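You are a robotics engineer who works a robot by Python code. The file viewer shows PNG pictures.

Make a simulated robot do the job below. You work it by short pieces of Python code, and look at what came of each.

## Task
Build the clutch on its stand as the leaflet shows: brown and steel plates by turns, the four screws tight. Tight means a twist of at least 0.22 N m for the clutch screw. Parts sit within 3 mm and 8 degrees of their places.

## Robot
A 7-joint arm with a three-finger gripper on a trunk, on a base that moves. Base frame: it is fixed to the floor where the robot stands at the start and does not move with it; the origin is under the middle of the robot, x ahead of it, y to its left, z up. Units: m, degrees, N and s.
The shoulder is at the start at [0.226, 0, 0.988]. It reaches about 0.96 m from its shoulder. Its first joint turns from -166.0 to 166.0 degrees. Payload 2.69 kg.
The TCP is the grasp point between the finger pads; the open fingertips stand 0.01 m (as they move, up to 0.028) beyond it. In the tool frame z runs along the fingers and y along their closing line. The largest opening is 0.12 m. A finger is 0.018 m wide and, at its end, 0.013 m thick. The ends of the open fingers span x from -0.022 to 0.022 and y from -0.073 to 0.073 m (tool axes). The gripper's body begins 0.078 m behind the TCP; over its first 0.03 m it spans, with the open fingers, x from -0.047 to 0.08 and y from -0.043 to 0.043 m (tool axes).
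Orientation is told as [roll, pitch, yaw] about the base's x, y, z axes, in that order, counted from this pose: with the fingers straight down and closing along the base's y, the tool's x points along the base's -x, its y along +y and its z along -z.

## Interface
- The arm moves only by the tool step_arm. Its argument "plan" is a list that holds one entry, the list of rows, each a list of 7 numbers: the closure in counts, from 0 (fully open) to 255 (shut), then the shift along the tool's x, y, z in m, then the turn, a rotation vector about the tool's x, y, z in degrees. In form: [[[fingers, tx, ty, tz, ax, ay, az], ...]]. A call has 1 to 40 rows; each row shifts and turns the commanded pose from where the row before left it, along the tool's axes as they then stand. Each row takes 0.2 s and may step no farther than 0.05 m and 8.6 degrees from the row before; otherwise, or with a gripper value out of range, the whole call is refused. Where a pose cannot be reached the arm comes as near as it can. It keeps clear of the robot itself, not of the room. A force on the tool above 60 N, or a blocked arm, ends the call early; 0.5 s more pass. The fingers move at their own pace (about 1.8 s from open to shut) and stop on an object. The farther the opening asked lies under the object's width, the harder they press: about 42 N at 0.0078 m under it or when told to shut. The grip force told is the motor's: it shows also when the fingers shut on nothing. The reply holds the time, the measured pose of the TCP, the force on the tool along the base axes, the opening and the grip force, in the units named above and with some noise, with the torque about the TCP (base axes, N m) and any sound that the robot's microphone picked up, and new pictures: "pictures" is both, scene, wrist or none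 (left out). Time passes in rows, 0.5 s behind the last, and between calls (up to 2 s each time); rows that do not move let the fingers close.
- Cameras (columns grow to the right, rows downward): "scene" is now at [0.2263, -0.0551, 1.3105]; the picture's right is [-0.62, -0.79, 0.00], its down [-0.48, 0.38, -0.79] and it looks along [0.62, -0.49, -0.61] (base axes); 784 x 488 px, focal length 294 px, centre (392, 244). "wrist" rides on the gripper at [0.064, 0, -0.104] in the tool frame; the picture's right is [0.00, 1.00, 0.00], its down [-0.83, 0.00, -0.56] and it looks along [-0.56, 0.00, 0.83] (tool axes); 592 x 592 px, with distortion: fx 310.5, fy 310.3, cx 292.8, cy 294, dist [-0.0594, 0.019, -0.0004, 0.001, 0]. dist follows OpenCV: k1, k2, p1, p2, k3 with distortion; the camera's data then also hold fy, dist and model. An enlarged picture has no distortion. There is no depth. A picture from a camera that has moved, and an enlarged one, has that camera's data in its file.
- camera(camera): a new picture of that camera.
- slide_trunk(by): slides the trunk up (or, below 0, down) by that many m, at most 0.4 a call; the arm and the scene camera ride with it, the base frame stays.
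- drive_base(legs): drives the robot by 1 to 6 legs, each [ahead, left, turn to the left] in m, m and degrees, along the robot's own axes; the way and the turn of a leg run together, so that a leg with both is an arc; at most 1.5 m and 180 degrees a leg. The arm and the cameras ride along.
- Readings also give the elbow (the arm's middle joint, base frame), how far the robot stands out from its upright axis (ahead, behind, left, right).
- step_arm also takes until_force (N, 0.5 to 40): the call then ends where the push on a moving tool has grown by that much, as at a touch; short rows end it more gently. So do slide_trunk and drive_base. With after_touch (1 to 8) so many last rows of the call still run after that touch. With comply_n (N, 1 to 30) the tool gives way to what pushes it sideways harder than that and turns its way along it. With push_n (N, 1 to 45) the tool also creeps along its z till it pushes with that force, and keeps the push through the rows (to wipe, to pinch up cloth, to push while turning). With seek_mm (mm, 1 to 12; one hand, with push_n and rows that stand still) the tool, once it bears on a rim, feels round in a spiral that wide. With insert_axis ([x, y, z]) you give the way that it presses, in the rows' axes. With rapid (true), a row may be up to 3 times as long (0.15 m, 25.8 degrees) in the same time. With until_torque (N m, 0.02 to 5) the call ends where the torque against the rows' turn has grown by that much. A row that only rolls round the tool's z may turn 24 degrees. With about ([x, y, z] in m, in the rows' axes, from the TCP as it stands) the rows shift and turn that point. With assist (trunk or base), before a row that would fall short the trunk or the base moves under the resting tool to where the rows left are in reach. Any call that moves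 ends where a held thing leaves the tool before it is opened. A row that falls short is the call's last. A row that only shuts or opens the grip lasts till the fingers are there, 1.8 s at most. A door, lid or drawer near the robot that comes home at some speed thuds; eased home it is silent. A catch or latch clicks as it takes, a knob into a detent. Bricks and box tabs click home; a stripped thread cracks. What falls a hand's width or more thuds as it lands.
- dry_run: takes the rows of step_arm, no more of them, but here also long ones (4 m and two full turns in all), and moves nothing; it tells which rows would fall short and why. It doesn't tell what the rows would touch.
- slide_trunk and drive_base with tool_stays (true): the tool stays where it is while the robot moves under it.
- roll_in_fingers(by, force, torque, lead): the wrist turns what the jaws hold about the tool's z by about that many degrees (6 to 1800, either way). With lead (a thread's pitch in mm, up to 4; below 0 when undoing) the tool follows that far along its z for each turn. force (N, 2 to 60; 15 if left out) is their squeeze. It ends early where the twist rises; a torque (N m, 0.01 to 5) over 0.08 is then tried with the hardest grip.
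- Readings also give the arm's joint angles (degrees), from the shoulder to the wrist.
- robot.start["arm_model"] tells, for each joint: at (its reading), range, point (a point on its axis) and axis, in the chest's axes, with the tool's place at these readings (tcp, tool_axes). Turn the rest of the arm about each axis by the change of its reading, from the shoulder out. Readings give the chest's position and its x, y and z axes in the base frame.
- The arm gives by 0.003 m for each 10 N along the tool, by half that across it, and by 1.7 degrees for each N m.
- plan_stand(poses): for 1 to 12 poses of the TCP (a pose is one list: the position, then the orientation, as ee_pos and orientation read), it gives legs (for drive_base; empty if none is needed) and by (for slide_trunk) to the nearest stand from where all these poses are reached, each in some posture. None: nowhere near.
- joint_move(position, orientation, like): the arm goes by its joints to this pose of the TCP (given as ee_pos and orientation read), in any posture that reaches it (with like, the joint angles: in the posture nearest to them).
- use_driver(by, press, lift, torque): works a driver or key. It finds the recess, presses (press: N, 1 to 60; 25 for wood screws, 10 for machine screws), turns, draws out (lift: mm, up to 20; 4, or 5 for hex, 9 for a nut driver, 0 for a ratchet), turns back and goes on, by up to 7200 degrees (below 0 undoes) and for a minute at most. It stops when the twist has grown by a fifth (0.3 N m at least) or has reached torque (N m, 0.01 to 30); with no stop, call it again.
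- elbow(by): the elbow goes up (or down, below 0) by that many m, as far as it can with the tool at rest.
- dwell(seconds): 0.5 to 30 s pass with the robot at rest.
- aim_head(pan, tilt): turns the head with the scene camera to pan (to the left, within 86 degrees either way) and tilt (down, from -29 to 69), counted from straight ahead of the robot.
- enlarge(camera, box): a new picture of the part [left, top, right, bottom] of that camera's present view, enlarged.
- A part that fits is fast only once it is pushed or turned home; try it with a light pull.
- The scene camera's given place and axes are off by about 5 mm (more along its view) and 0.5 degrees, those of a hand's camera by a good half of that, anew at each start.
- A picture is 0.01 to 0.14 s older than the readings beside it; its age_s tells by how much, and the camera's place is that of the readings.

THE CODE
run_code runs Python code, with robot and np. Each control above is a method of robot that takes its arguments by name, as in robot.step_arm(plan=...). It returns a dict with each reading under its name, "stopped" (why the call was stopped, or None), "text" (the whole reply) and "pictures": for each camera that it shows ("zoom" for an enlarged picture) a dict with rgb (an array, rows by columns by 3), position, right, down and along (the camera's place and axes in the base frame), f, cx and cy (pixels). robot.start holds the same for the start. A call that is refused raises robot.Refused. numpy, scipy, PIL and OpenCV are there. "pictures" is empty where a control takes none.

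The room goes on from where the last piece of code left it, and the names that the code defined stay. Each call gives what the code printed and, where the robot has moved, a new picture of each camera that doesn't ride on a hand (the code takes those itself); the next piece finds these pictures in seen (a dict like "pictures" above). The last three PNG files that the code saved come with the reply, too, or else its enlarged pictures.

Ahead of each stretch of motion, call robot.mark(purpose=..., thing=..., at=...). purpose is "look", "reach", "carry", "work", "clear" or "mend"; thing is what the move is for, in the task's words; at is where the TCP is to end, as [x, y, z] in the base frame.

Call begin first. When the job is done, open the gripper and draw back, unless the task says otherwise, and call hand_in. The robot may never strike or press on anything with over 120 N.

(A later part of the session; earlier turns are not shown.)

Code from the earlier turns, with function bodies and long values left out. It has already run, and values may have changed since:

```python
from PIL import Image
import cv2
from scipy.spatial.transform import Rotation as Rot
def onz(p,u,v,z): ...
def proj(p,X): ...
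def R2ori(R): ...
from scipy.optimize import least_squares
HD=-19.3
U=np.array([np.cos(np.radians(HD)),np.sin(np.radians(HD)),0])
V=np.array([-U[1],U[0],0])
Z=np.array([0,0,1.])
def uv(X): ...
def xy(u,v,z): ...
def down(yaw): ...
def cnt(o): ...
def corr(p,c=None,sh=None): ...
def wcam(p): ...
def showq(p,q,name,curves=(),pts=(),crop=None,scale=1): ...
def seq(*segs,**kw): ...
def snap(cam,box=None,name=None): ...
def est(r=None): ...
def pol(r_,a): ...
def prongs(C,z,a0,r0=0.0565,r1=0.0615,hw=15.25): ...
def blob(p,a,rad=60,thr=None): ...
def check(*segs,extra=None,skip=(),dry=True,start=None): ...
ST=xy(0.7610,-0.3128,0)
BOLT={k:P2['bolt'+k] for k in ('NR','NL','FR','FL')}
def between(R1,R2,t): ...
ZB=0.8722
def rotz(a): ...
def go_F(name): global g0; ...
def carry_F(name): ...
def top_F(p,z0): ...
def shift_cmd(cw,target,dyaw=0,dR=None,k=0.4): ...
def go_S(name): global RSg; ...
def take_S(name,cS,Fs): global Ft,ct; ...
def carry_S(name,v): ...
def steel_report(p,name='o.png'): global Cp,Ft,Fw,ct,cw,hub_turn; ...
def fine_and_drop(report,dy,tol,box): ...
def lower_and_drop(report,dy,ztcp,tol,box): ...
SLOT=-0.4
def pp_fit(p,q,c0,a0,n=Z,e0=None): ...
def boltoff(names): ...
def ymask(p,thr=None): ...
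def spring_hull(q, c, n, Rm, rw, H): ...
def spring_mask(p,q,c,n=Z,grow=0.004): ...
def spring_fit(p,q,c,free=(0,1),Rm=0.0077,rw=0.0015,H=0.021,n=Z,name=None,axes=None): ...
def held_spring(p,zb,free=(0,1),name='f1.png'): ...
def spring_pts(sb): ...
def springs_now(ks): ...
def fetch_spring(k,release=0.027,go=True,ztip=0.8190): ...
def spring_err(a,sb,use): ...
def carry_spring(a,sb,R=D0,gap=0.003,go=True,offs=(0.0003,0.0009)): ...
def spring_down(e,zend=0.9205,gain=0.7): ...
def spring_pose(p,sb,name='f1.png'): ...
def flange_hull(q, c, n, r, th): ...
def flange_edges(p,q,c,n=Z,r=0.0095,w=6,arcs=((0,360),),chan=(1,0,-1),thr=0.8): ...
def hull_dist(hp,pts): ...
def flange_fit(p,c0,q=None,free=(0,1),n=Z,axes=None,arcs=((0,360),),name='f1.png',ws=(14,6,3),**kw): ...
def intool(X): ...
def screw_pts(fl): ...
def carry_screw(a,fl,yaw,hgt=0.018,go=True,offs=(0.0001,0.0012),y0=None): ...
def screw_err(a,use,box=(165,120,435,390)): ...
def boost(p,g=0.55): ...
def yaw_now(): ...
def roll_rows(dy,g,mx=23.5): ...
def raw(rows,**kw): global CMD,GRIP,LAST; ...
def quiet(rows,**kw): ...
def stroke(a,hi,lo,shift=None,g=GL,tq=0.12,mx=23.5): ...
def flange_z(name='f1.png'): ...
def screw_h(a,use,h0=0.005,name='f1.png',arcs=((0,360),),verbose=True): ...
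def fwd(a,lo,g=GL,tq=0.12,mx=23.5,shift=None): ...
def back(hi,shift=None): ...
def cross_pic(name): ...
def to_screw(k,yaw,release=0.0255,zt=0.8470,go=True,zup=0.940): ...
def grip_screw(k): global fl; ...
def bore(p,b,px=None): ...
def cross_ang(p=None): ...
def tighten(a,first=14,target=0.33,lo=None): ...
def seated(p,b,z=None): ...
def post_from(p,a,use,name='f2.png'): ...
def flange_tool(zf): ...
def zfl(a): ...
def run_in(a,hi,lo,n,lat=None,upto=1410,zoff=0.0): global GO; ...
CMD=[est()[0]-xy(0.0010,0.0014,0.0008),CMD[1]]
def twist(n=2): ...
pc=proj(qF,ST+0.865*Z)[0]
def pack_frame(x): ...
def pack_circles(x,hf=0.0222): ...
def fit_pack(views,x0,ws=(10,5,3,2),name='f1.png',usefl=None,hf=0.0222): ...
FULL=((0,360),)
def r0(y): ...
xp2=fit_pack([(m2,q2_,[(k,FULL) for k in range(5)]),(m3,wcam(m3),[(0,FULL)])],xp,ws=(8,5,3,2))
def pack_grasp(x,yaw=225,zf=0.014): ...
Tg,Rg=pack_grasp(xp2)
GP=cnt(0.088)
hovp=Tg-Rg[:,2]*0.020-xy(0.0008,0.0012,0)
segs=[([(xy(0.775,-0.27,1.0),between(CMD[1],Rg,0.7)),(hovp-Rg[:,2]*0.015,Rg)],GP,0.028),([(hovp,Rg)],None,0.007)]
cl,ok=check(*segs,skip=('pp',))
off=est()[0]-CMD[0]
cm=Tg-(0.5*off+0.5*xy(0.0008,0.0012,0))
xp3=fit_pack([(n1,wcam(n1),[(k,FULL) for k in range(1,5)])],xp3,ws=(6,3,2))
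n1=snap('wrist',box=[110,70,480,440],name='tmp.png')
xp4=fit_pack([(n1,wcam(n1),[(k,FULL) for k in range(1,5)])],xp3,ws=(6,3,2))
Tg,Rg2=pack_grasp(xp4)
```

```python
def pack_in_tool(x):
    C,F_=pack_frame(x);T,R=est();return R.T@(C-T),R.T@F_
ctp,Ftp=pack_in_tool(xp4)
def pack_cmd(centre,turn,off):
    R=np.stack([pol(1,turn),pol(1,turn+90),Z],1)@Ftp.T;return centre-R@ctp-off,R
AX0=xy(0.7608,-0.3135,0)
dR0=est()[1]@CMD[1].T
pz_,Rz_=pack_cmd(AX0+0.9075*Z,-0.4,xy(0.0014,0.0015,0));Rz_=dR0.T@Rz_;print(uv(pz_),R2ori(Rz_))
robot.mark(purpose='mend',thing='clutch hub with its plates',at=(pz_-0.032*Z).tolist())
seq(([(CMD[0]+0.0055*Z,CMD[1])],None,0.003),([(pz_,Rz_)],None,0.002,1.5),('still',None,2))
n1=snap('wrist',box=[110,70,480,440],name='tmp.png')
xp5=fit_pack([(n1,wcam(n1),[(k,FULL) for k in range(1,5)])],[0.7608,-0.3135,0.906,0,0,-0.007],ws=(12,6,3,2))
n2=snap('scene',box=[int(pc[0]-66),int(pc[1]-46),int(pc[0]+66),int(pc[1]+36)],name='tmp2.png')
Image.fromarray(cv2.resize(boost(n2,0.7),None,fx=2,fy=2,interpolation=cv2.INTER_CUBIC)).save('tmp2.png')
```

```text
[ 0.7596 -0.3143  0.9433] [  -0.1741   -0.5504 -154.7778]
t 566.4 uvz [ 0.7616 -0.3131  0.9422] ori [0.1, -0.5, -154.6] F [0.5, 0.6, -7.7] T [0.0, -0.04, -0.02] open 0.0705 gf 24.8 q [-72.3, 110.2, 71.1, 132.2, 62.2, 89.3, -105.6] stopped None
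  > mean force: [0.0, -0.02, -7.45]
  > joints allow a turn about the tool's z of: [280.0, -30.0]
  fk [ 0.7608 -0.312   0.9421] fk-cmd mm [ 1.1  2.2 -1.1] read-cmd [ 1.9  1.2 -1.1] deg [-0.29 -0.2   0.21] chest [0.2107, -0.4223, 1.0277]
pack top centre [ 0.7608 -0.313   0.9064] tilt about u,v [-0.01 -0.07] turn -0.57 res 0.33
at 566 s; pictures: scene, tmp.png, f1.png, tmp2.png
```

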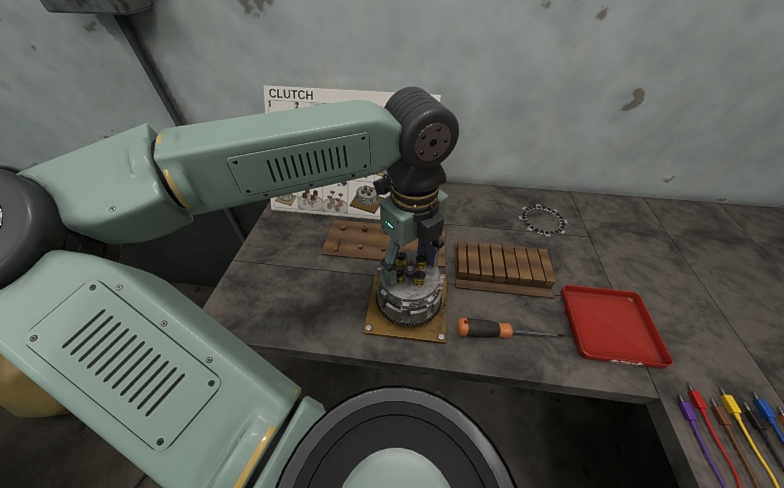

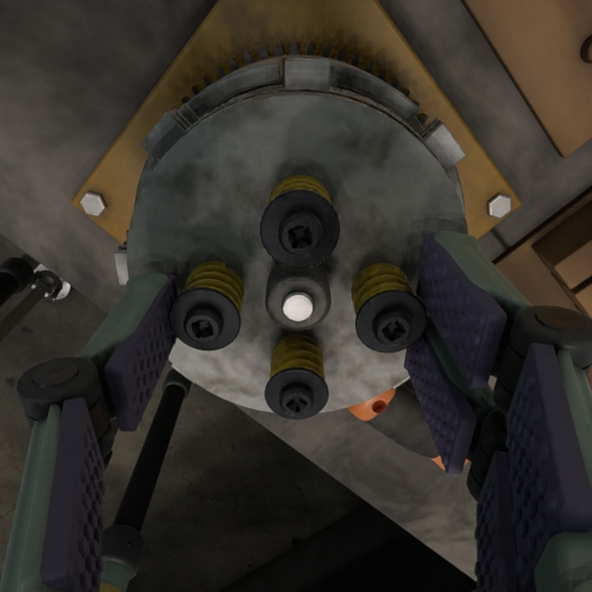

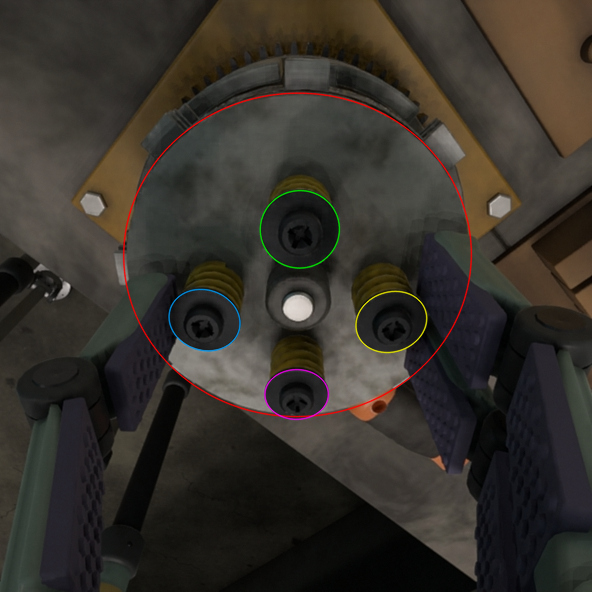

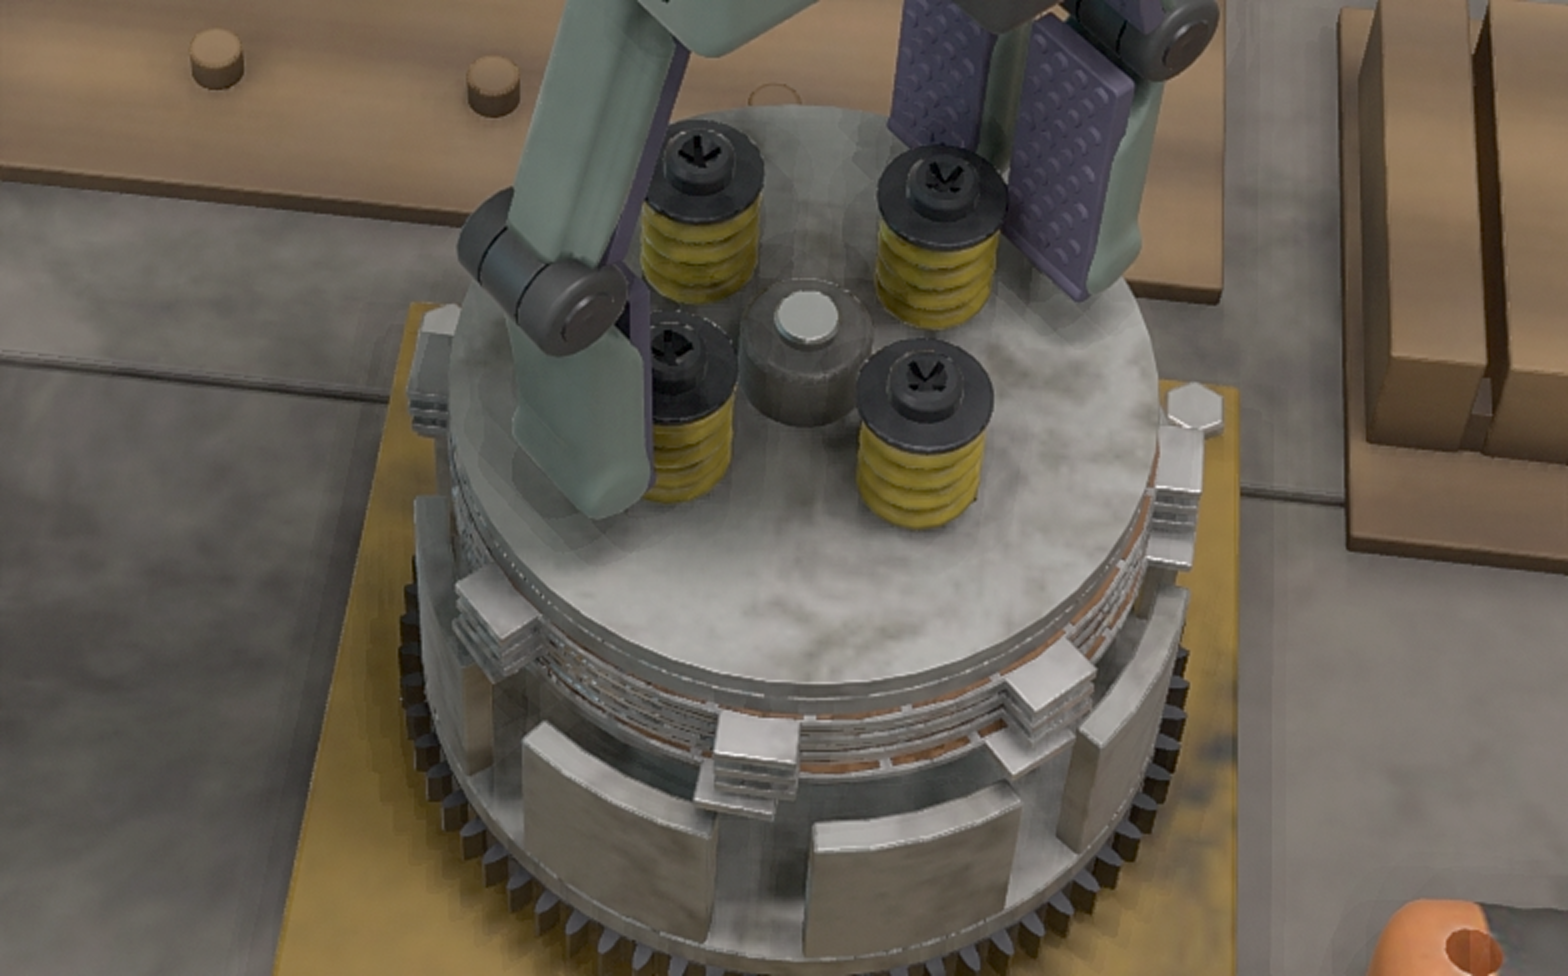

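```python
def tabq(C,a,z,r0=0.054,r1=0.0605,hw=0.006):
    e=pol(1,a);t=pol(1,a+90);C=np.array([C[0],C[1],z]);return np.array([C+r_*e+w_*t for r_,w_ in ((r0,hw),(r1,hw),(r1,-hw),(r0,-hw),(r0,hw))])
Cn=xy(*xp5[:3]);ims=[]
for a in (135,180,225,270):
    X=Cn+pol(0.057,a)-0.02*Z;c_=proj(corr(snap('scene')),X)[0]
    p_=snap('scene',box=[int(c_[0]-24),int(c_[1]-15),int(c_[0]+24),int(c_[1]+15)],name='tmp.png');p_=dict(p_);p_['rgb']=boost(p_,0.7)
    globals()['tb%d'%a]=p_
    ims.append(showq(p_,corr(p_),None,[tabq(Cn,a+SLOT,Cn[2]-0.0085),tabq(Cn,a+SLOT,Cn[2]-0.022)]+[x_ for x_ in prongs(ST,ZB,22.5+SLOT)][((a//45)-1)%8:][:2]))
Image.fromarray(np.concatenate([np.concatenate(ims[:2],1),np.concatenate(ims[2:],1)],0)).save('tabs1.png')
ims=[];qw=wcam(snap('wrist'))
for a in (90,45,0):
    X=Cn+pol(0.057,a)-0.02*Z;c_=proj(qw,X)[0]
    p_=snap('wrist',box=[int(c_[0]-40),int(c_[1]-40),int(c_[0]+40),int(c_[1]+40)],name='tmp.png');p_=dict(p_);p_['rgb']=boost(p_,0.55)
    globals()['tb%d'%a]=p_
    ims.append(showq(p_,wcam(p_),None,[tabq(Cn,a+SLOT,Cn[2]-0.0085),tabq(Cn,a+SLOT,Cn[2]-0.022)]+prongs(AX0,ZB,22.5+SLOT)))
Image.fromarray(np.concatenate(ims,1)).save('tabs2.png')
```

```text
at 566 s; pictures: tabs1.png, tmp.png, tabs2.png
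```

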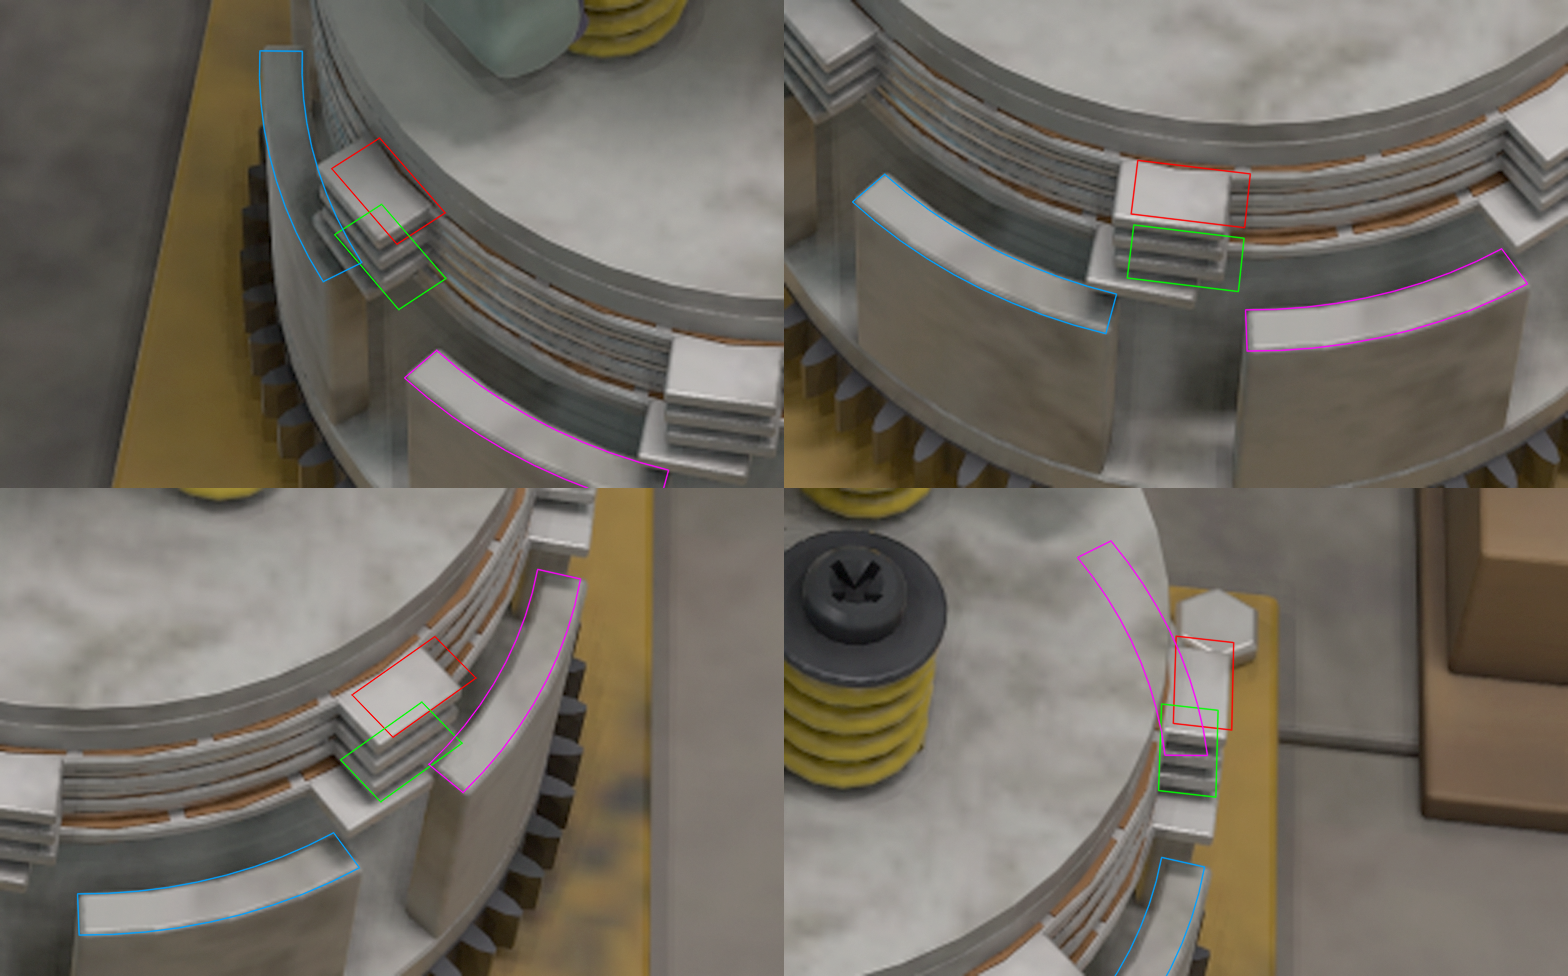

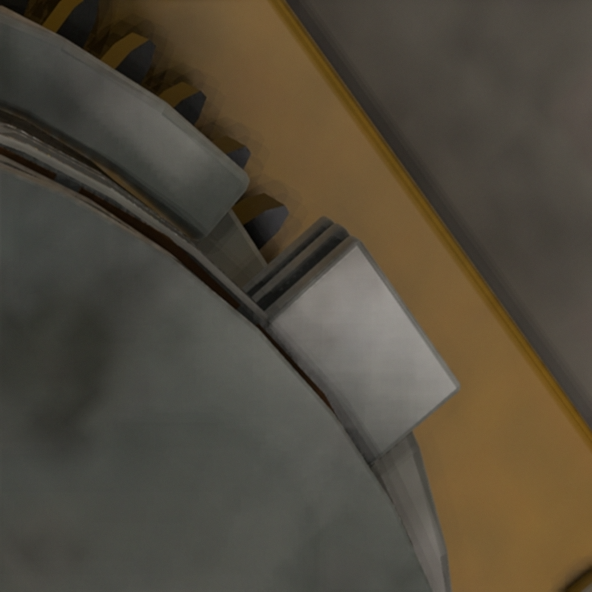

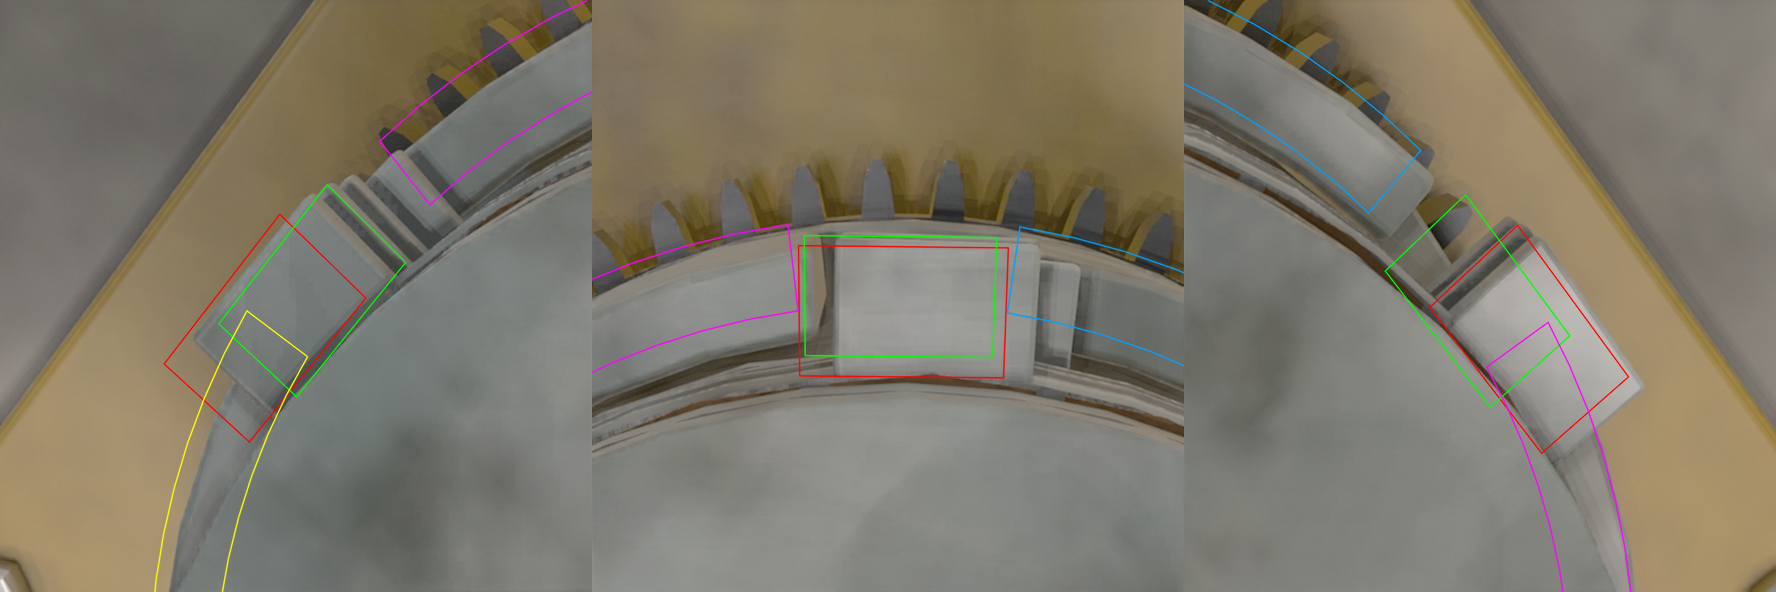

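```python
xs_=fit_pack([(n2,corr(n2),[(0,((-100,100),(150,260))),(1,FULL),(3,FULL),(4,FULL)])],xp5,ws=(10,5,3,2),name='f2.png')
print('bolts in wrist frame',boltoff(['FL','FR']))
sN=snap('scene');qN=corr(sN)
for n_ in ('NL','NR'):
    a=proj(qN,BOLT[n_])[0];p_=snap('scene',box=[int(a[0]-24),int(a[1]-15),int(a[0]+24),int(a[1]+15)],name='tmp.png');q_=corr(p_);a=proj(q_,BOLT[n_])[0];b=blob(p_,a,rad=75);print(n_,np.round(uv(onz(q_,*b,BOLT[n_][2])-BOLT[n_])*1000,1))
n3=snap('wrist',box=[170,70,430,330],name='tmp.png');n3=dict(n3);n3['rgb']=boost(n3,0.55)
showq(n3,wcam(n3),'f1.png',prongs(AX0,ZB,22.5+SLOT),pts=list(BOLT.values()),scale=2);
```

```text
pack top centre [ 0.761  -0.3116  0.9078] tilt about u,v [-0.77 -0.01] turn -0.6 res 0.26
bolts in wrist frame [[-0.6055 -2.0524]
 [-1.2181 -2.4184]]
NL [0.2 0.2 0. ]
NR [ 0.5 -0.2  0. ]
at 566 s; pictures: f2.png, tmp.png, f1.png
```

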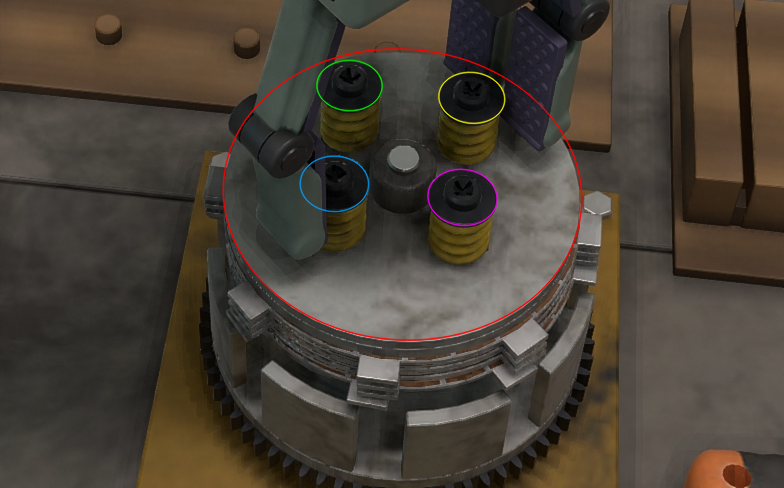

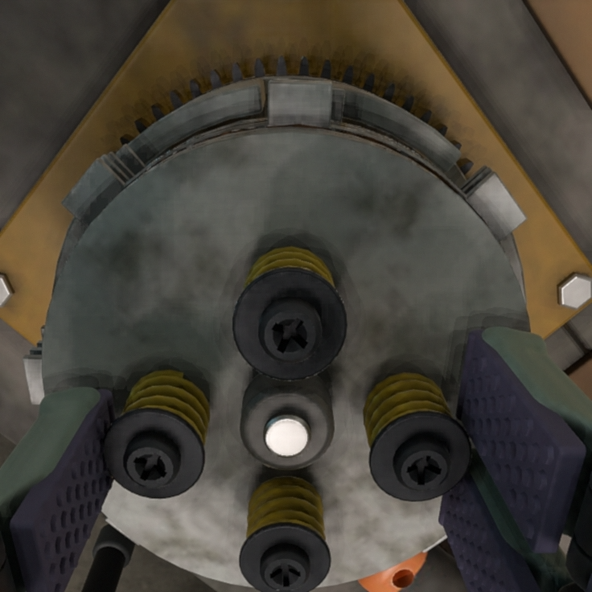

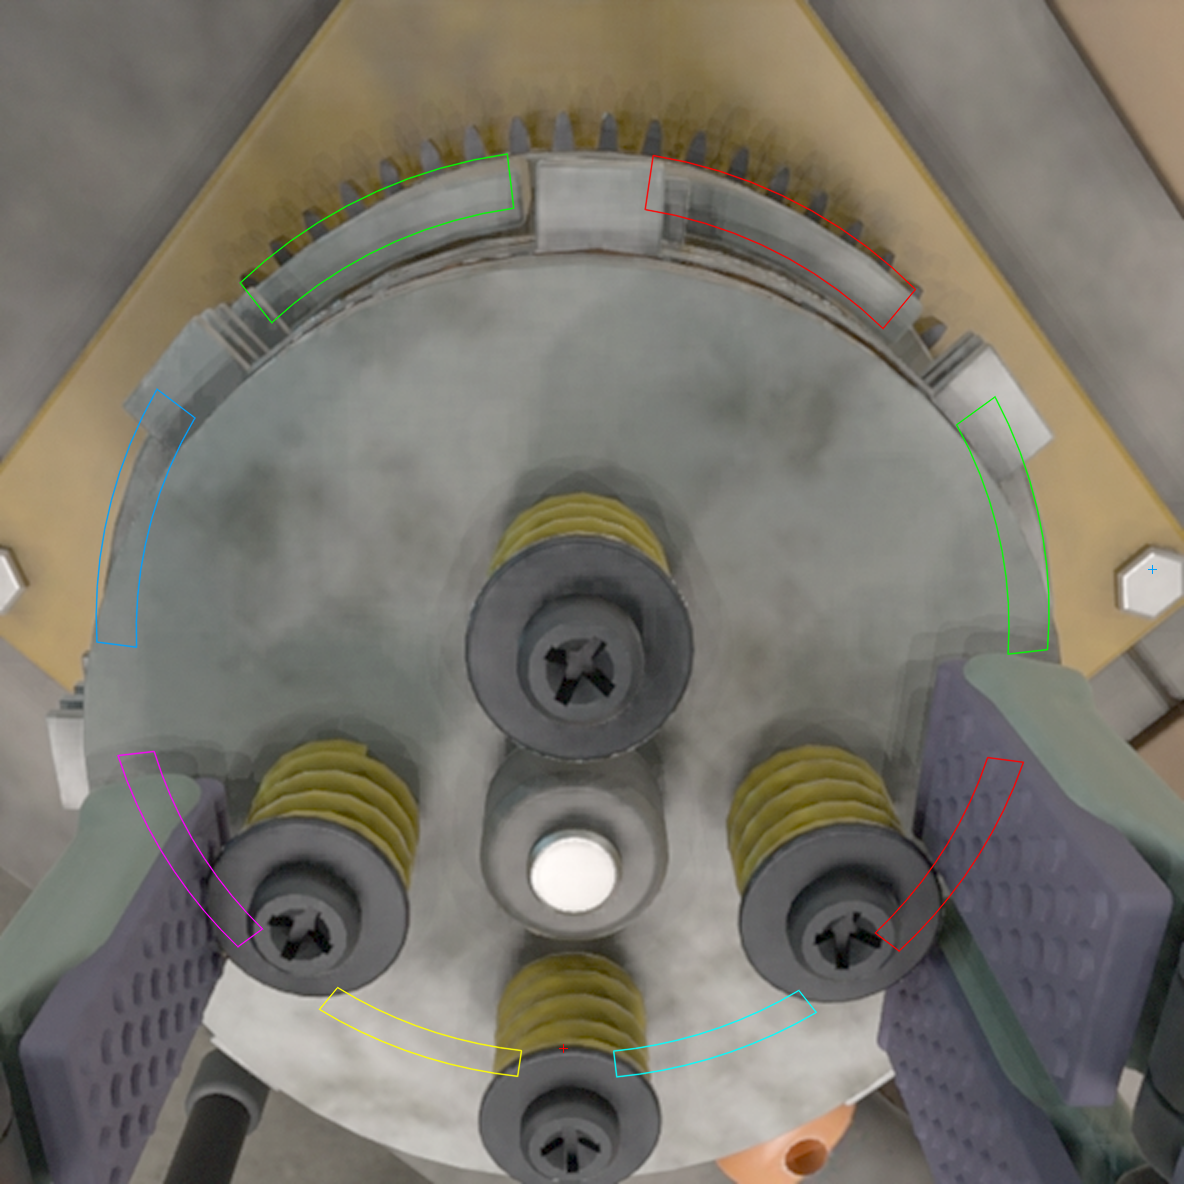

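```python
top_obs=[(135,'s',-1,(320,165)),(135,'s',1,(383,238)),(180,'s',-1,(331,218)),(180,'s',1,(444,229)),(225,'s',-1,(380,249)),(225,'s',1,(462,200)),(270,'s',-1,(444,243)),(270,'s',1,(449,162)),
 (90,'w',1,(195,338)),(90,'w',-1,(303,198)),(45,'w',1,(243,240)),(45,'w',-1,(445,243)),(0,'w',1,(358,243)),(0,'w',-1,(459,387))]
bot_obs=[(135,'s',-1,(314,218)),(135,'s',1,(368,295)),(180,'s',-1,(304,280)),(180,'s',1,(411,296)),(225,'s',-1,(352,342)),(225,'s',1,(430,295)),(270,'s',-1,(429,348)),(90,'w',-1,(398,150)),(45,'w',-1,(487,265))]
def tabfit(obs,dz,fixhw=None):
    def res(y):
        o=[]
        for a,cam,sg,px in obs:
            p_=globals()['tb%d'%a];q_=corr(p_) if cam=='s' else wcam(p_);x=(xs_ if cam=='s' else xp5).copy();x[5]=0;C,F_=pack_frame(x)
            an=np.radians(a+y[2]);hw=fixhw or y[4]
            X=C+F_@np.array([y[0]+y[3]*np.cos(an)-sg*hw*np.sin(an),y[1]+y[3]*np.sin(an)+sg*hw*np.cos(an),dz])
            o.append((proj(q_,X)[0]-px)/(9.3 if cam=='s' else 17))
        return np.concatenate(o)
    s=least_squares(res,[0,0,-2,0.061,0.006],x_scale=[.001,.001,1,.001,.001],loss='soft_l1',f_scale=0.3);print('shift mm',np.round(s.x[:2]*1000,2),'turn',round(s.x[2],2),'r',round(s.x[3],4),'hw',round(s.x[4],4),'rms mm',round(np.sqrt((s.fun**2).mean()),2));return s.x
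yt=tabfit(top_obs,-0.0085);yb=tabfit(bot_obs,-0.022,fixhw=yt[4])
# slot edges in the scene picture
for nm,p_,px in (('157 end outer',tb180,(1108-784,335)),('202 end outer',tb180,(1248-784,350)),('202 end outer b',tb225,(358,867-488)),('247 end outer',tb225,(465,790-488))):
    X=onz(corr(p_),*px,ZB)-ST;d=uv(X);print(nm,round(np.hypot(d[0],d[1]),4),round(np.degrees(np.arctan2(d[1],d[0]))%360,2))
```

```text
shift mm [-0.45 -0.55] turn -1.81 r 0.0613 hw 0.0057 rms mm 0.57
shift mm [-1.8  -1.88] turn -5.45 r 0.0611 hw 0.006 rms mm 0.66
157 end outer 0.0616 172.66
202 end outer 0.0614 186.99
202 end outer b 0.0614 217.28
247 end outer 0.0615 232.21
at 566 s; pictures: none, as the robot has not moved
```

```python
def pack_move(d,ang,base=None):
    """command pose after shifting the pack by d and turning it by ang about its own axis"""
    p,R=base or CMD;c=p+R@ctp;Q_=rotz(ang);return c+d+Q_@(p-c),Q_@R
P1=pack_move(xy(0.0006,-0.0005,-0.005),4.5);P2_=pack_move(xy(0.0006,-0.0005,-0.0135),4.5)
seq(([P1],None,0.002,1.5),([P2_],None,0.0022),('still',None,2),until_force=3)
def tab_views(angs=(180,225),wr=(45,),z=0.874):
    ims=[]
    for a in angs:
        X=ST+pol(0.059,a)+z*Z;c_=proj(corr(snap('scene')),X)[0]
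        p_=snap('scene',box=[int(c_[0]-20),int(c_[1]-15),int(c_[0]+20),int(c_[1]+10)],name='tmp.png');ims.append(boost(p_,0.7))
    qw=wcam(snap('wrist'))
    for a in wr:
        c_=proj(qw,ST+pol(0.059,a)+z*Z)[0]
        p_=snap('wrist',box=[int(c_[0]-35),int(c_[1]-35),int(c_[0]+35),int(c_[1]+35)],name='tmp.png');ims.append(cv2.resize(boost(p_,0.55),(488,488)))
    rows_=[np.concatenate(ims[i:i+2],1) for i in range(0,len(ims),2)];W=max(r_.shape[1] for r_ in rows_)
    Image.fromarray(np.concatenate([np.pad(r_,((0,0),(0,W-r_.shape[1]),(0,0))) for r_ in rows_],0)).save('tabs1.png')
tab_views((135,180,225,270),(90,45))
T,R=est();print('pack top',uv(T+R@ctp))
```

```text
t 569.2 uvz [ 0.7622 -0.3135  0.9309] ori [-0.1, -0.7, -150.3] F [-1.6, 1.4, -0.7] T [0.03, 0.08, -0.01] open 0.0705 gf 24.3 q [-70.8, 106.5, 72.0, 132.8, 65.2, 91.3, -111.7] stopped None
  > mean force: [-1.5, 0.53, -1.21]
  > joints allow a turn about the tool's z of: [290.0, -60.0]
  fk [ 0.7617 -0.3122  0.93  ] fk-cmd mm [1.5 2.5 0.2] read-cmd [2.1 1.3 1.1] deg [-0.06  0.02  0.06] chest [0.211, -0.4226, 1.0288]
pack top [ 0.7616 -0.3132  0.8944]
at 569 s; pictures: scene, tmp.png, tabs1.png
```

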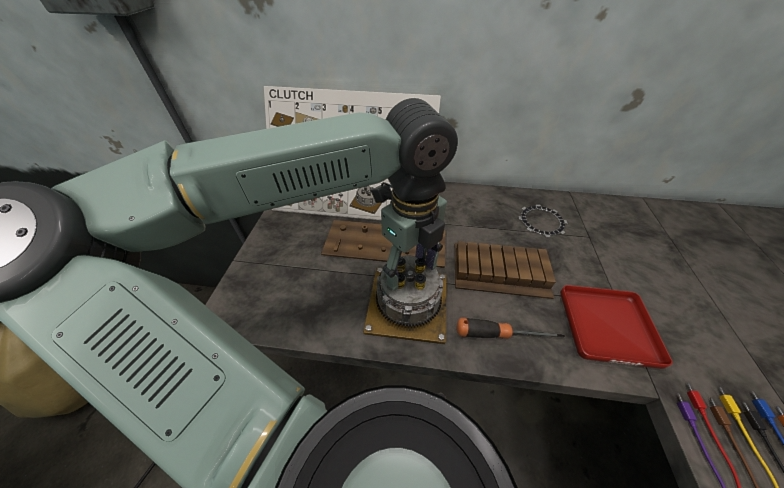

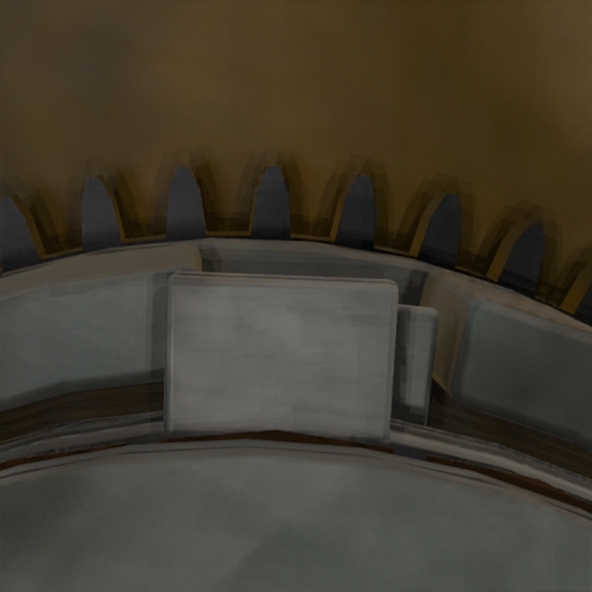

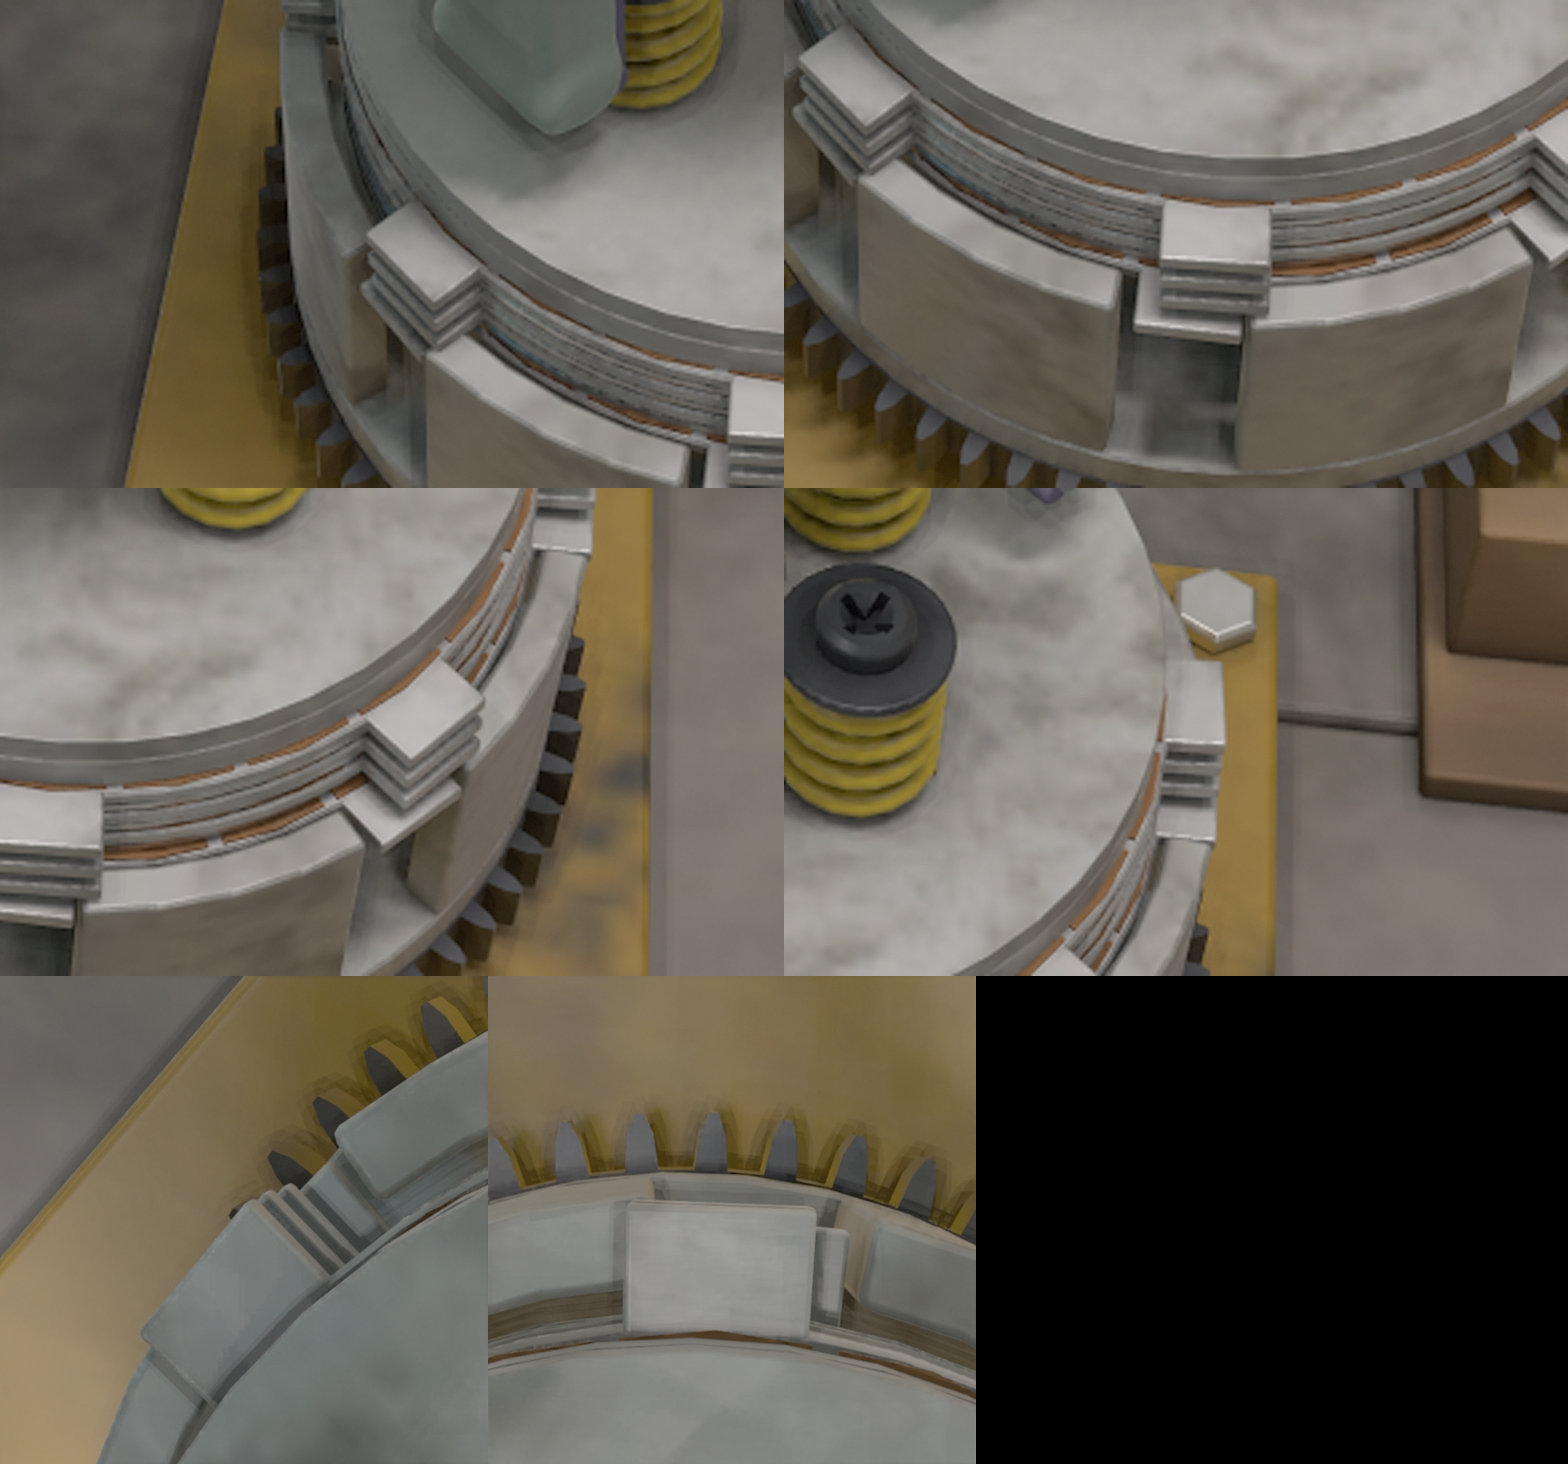

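```python
P1=pack_move(xy(-0.0005,-0.0006,0.0),-3.2)
seq(([P1],None,0.002,1.0),('still',None,2))
tab_views((135,180,225,270),(90,45))
T,R=est();print('pack top',uv(T+R@ctp))
```

```text
t 570.7 uvz [ 0.7611 -0.3137  0.9289] ori [-0.1, -0.8, -153.3] F [1.2, 1.4, -7.2] T [0.07, -0.02, 0.03] open 0.0705 gf 24.0 q [-70.6, 105.9, 71.9, 133.0, 65.5, 91.6, -109.0] stopped None
  > mean force: [0.31, 0.5, -7.8]
  > joints allow a turn about the tool's z of: [290.0, -60.0]
  fk [ 0.761  -0.3132  0.9286] fk-cmd mm [ 1.3  2.1 -1.2] read-cmd [ 1.4  1.7 -0.9] deg [-0.2   0.07  0.15] chest [0.2114, -0.4227, 1.0286]
pack top [ 0.7608 -0.3142  0.8929]
at 571 s; pictures: scene, tmp.png, tabs1.png
```

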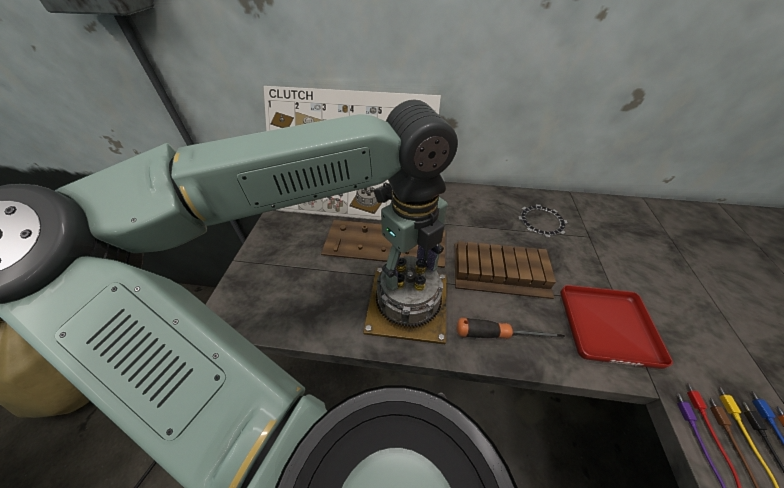

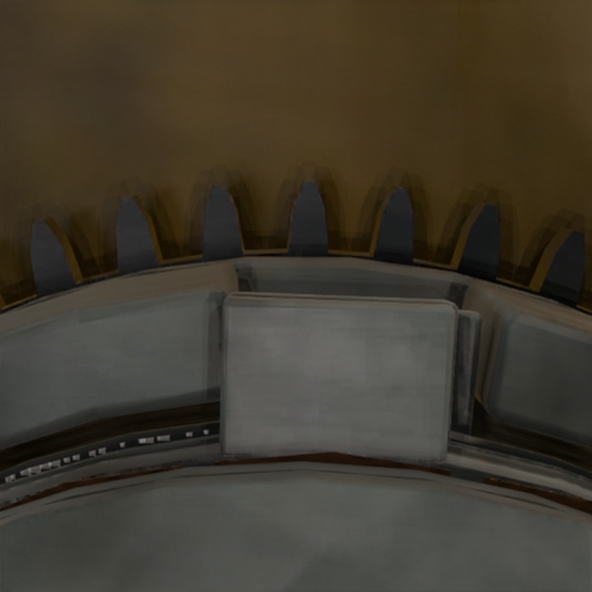

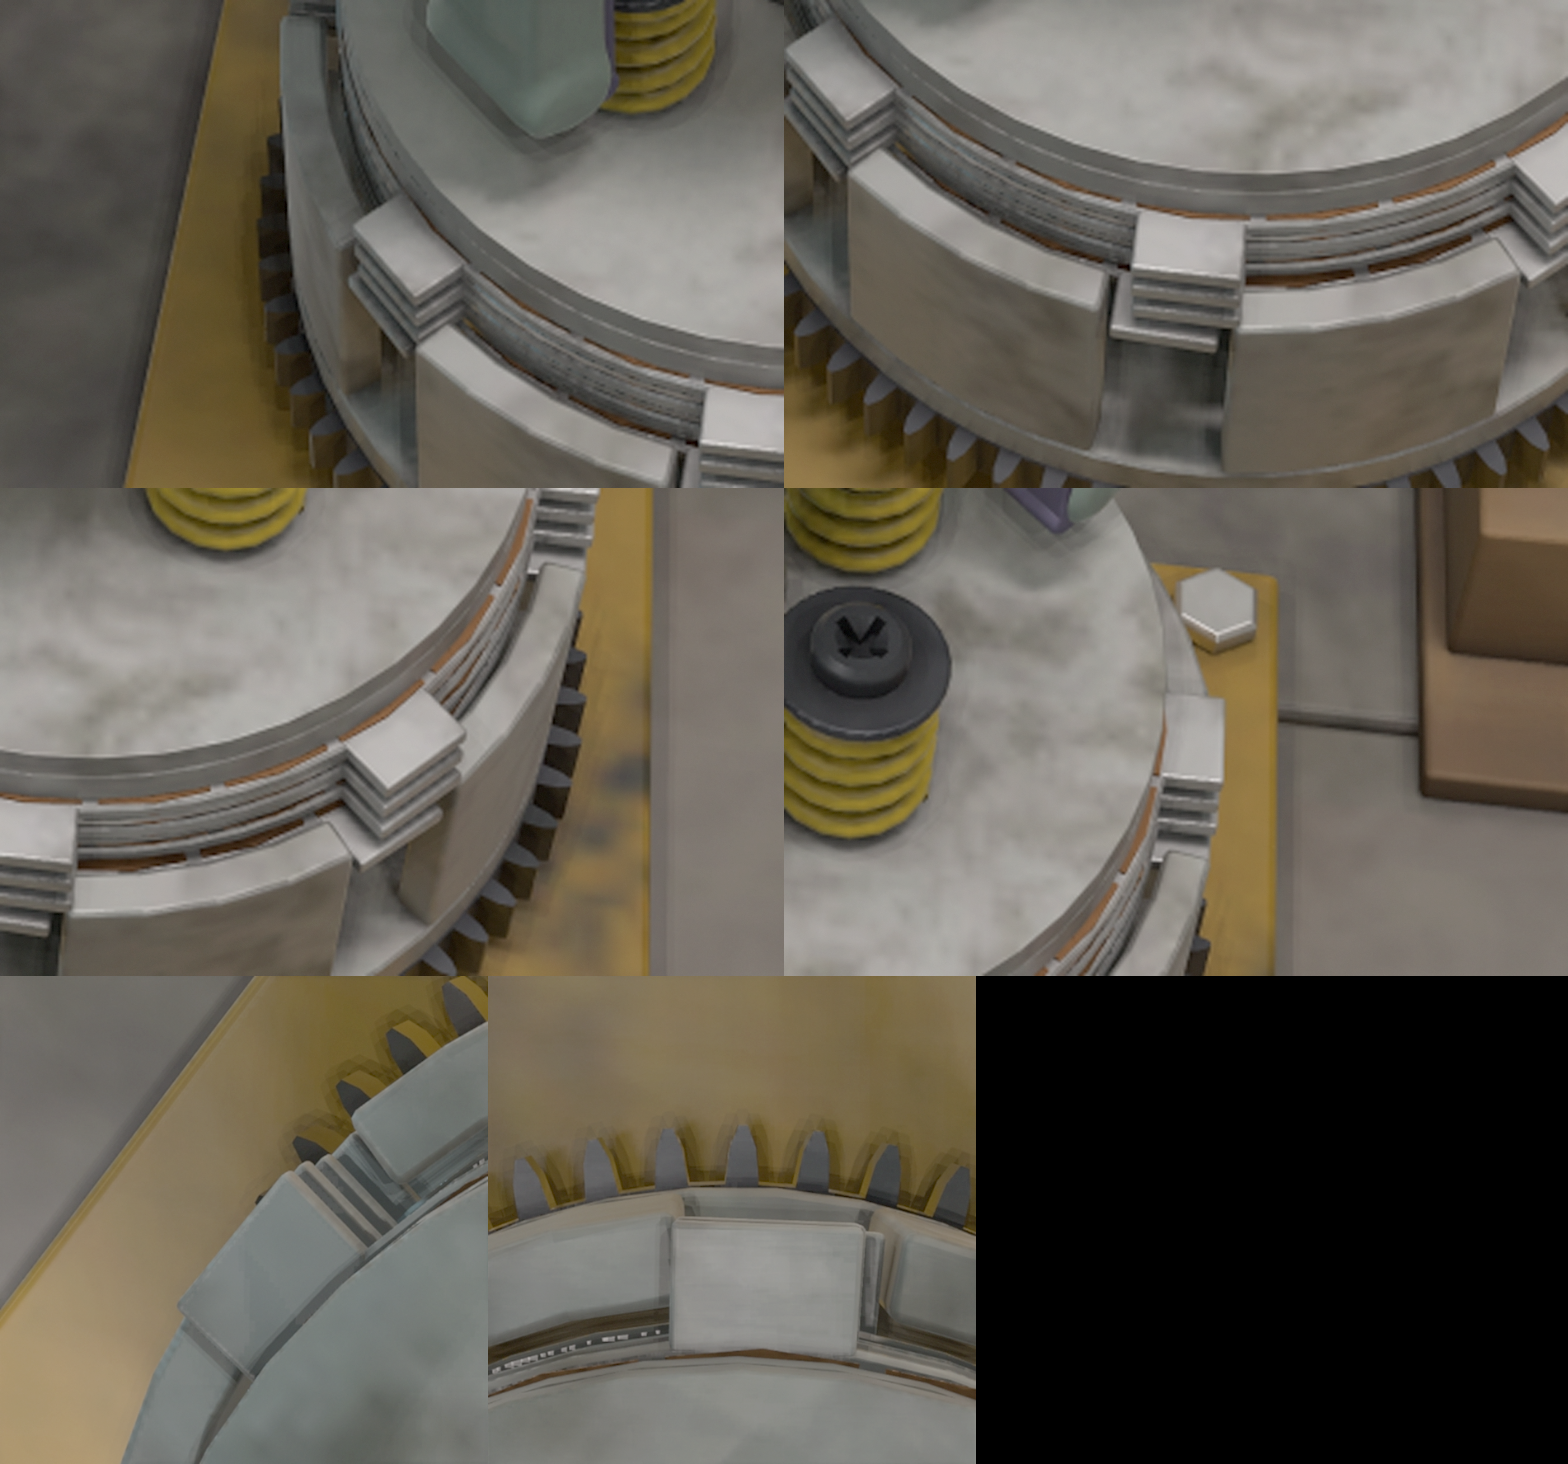

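```python
P1=pack_move(xy(0.0,-0.0002,0.0),-2.0)
seq(([P1],None,0.002,0.7),('still',None,2))
tab_views((135,180,225,270),(90,45))
T,R=est();print('pack top',uv(T+R@ctp))
```

```text
t 572.2 uvz [ 0.7612 -0.3136  0.9288] ori [-0.4, -0.5, -155.4] F [0.6, 0.4, -6.6] T [-0.05, -0.02, 0.03] open 0.0705 gf 24.2 q [-70.4, 105.7, 71.9, 133.0, 65.6, 92.0, -107.1] stopped None
  > mean force: [0.52, 0.02, -7.26]
  > joints allow a turn about the tool's z of: [280.0, -60.0]
  fk [ 0.7606 -0.313   0.9283] fk-cmd mm [ 0.8  2.5 -1.5] read-cmd [ 1.5  1.9 -1. ] deg [0.03 0.13 0.05] chest [0.2113, -0.4227, 1.0287]
pack top [ 0.7603 -0.3138  0.8926]
at 572 s; pictures: scene, tmp.png, tabs1.png
```

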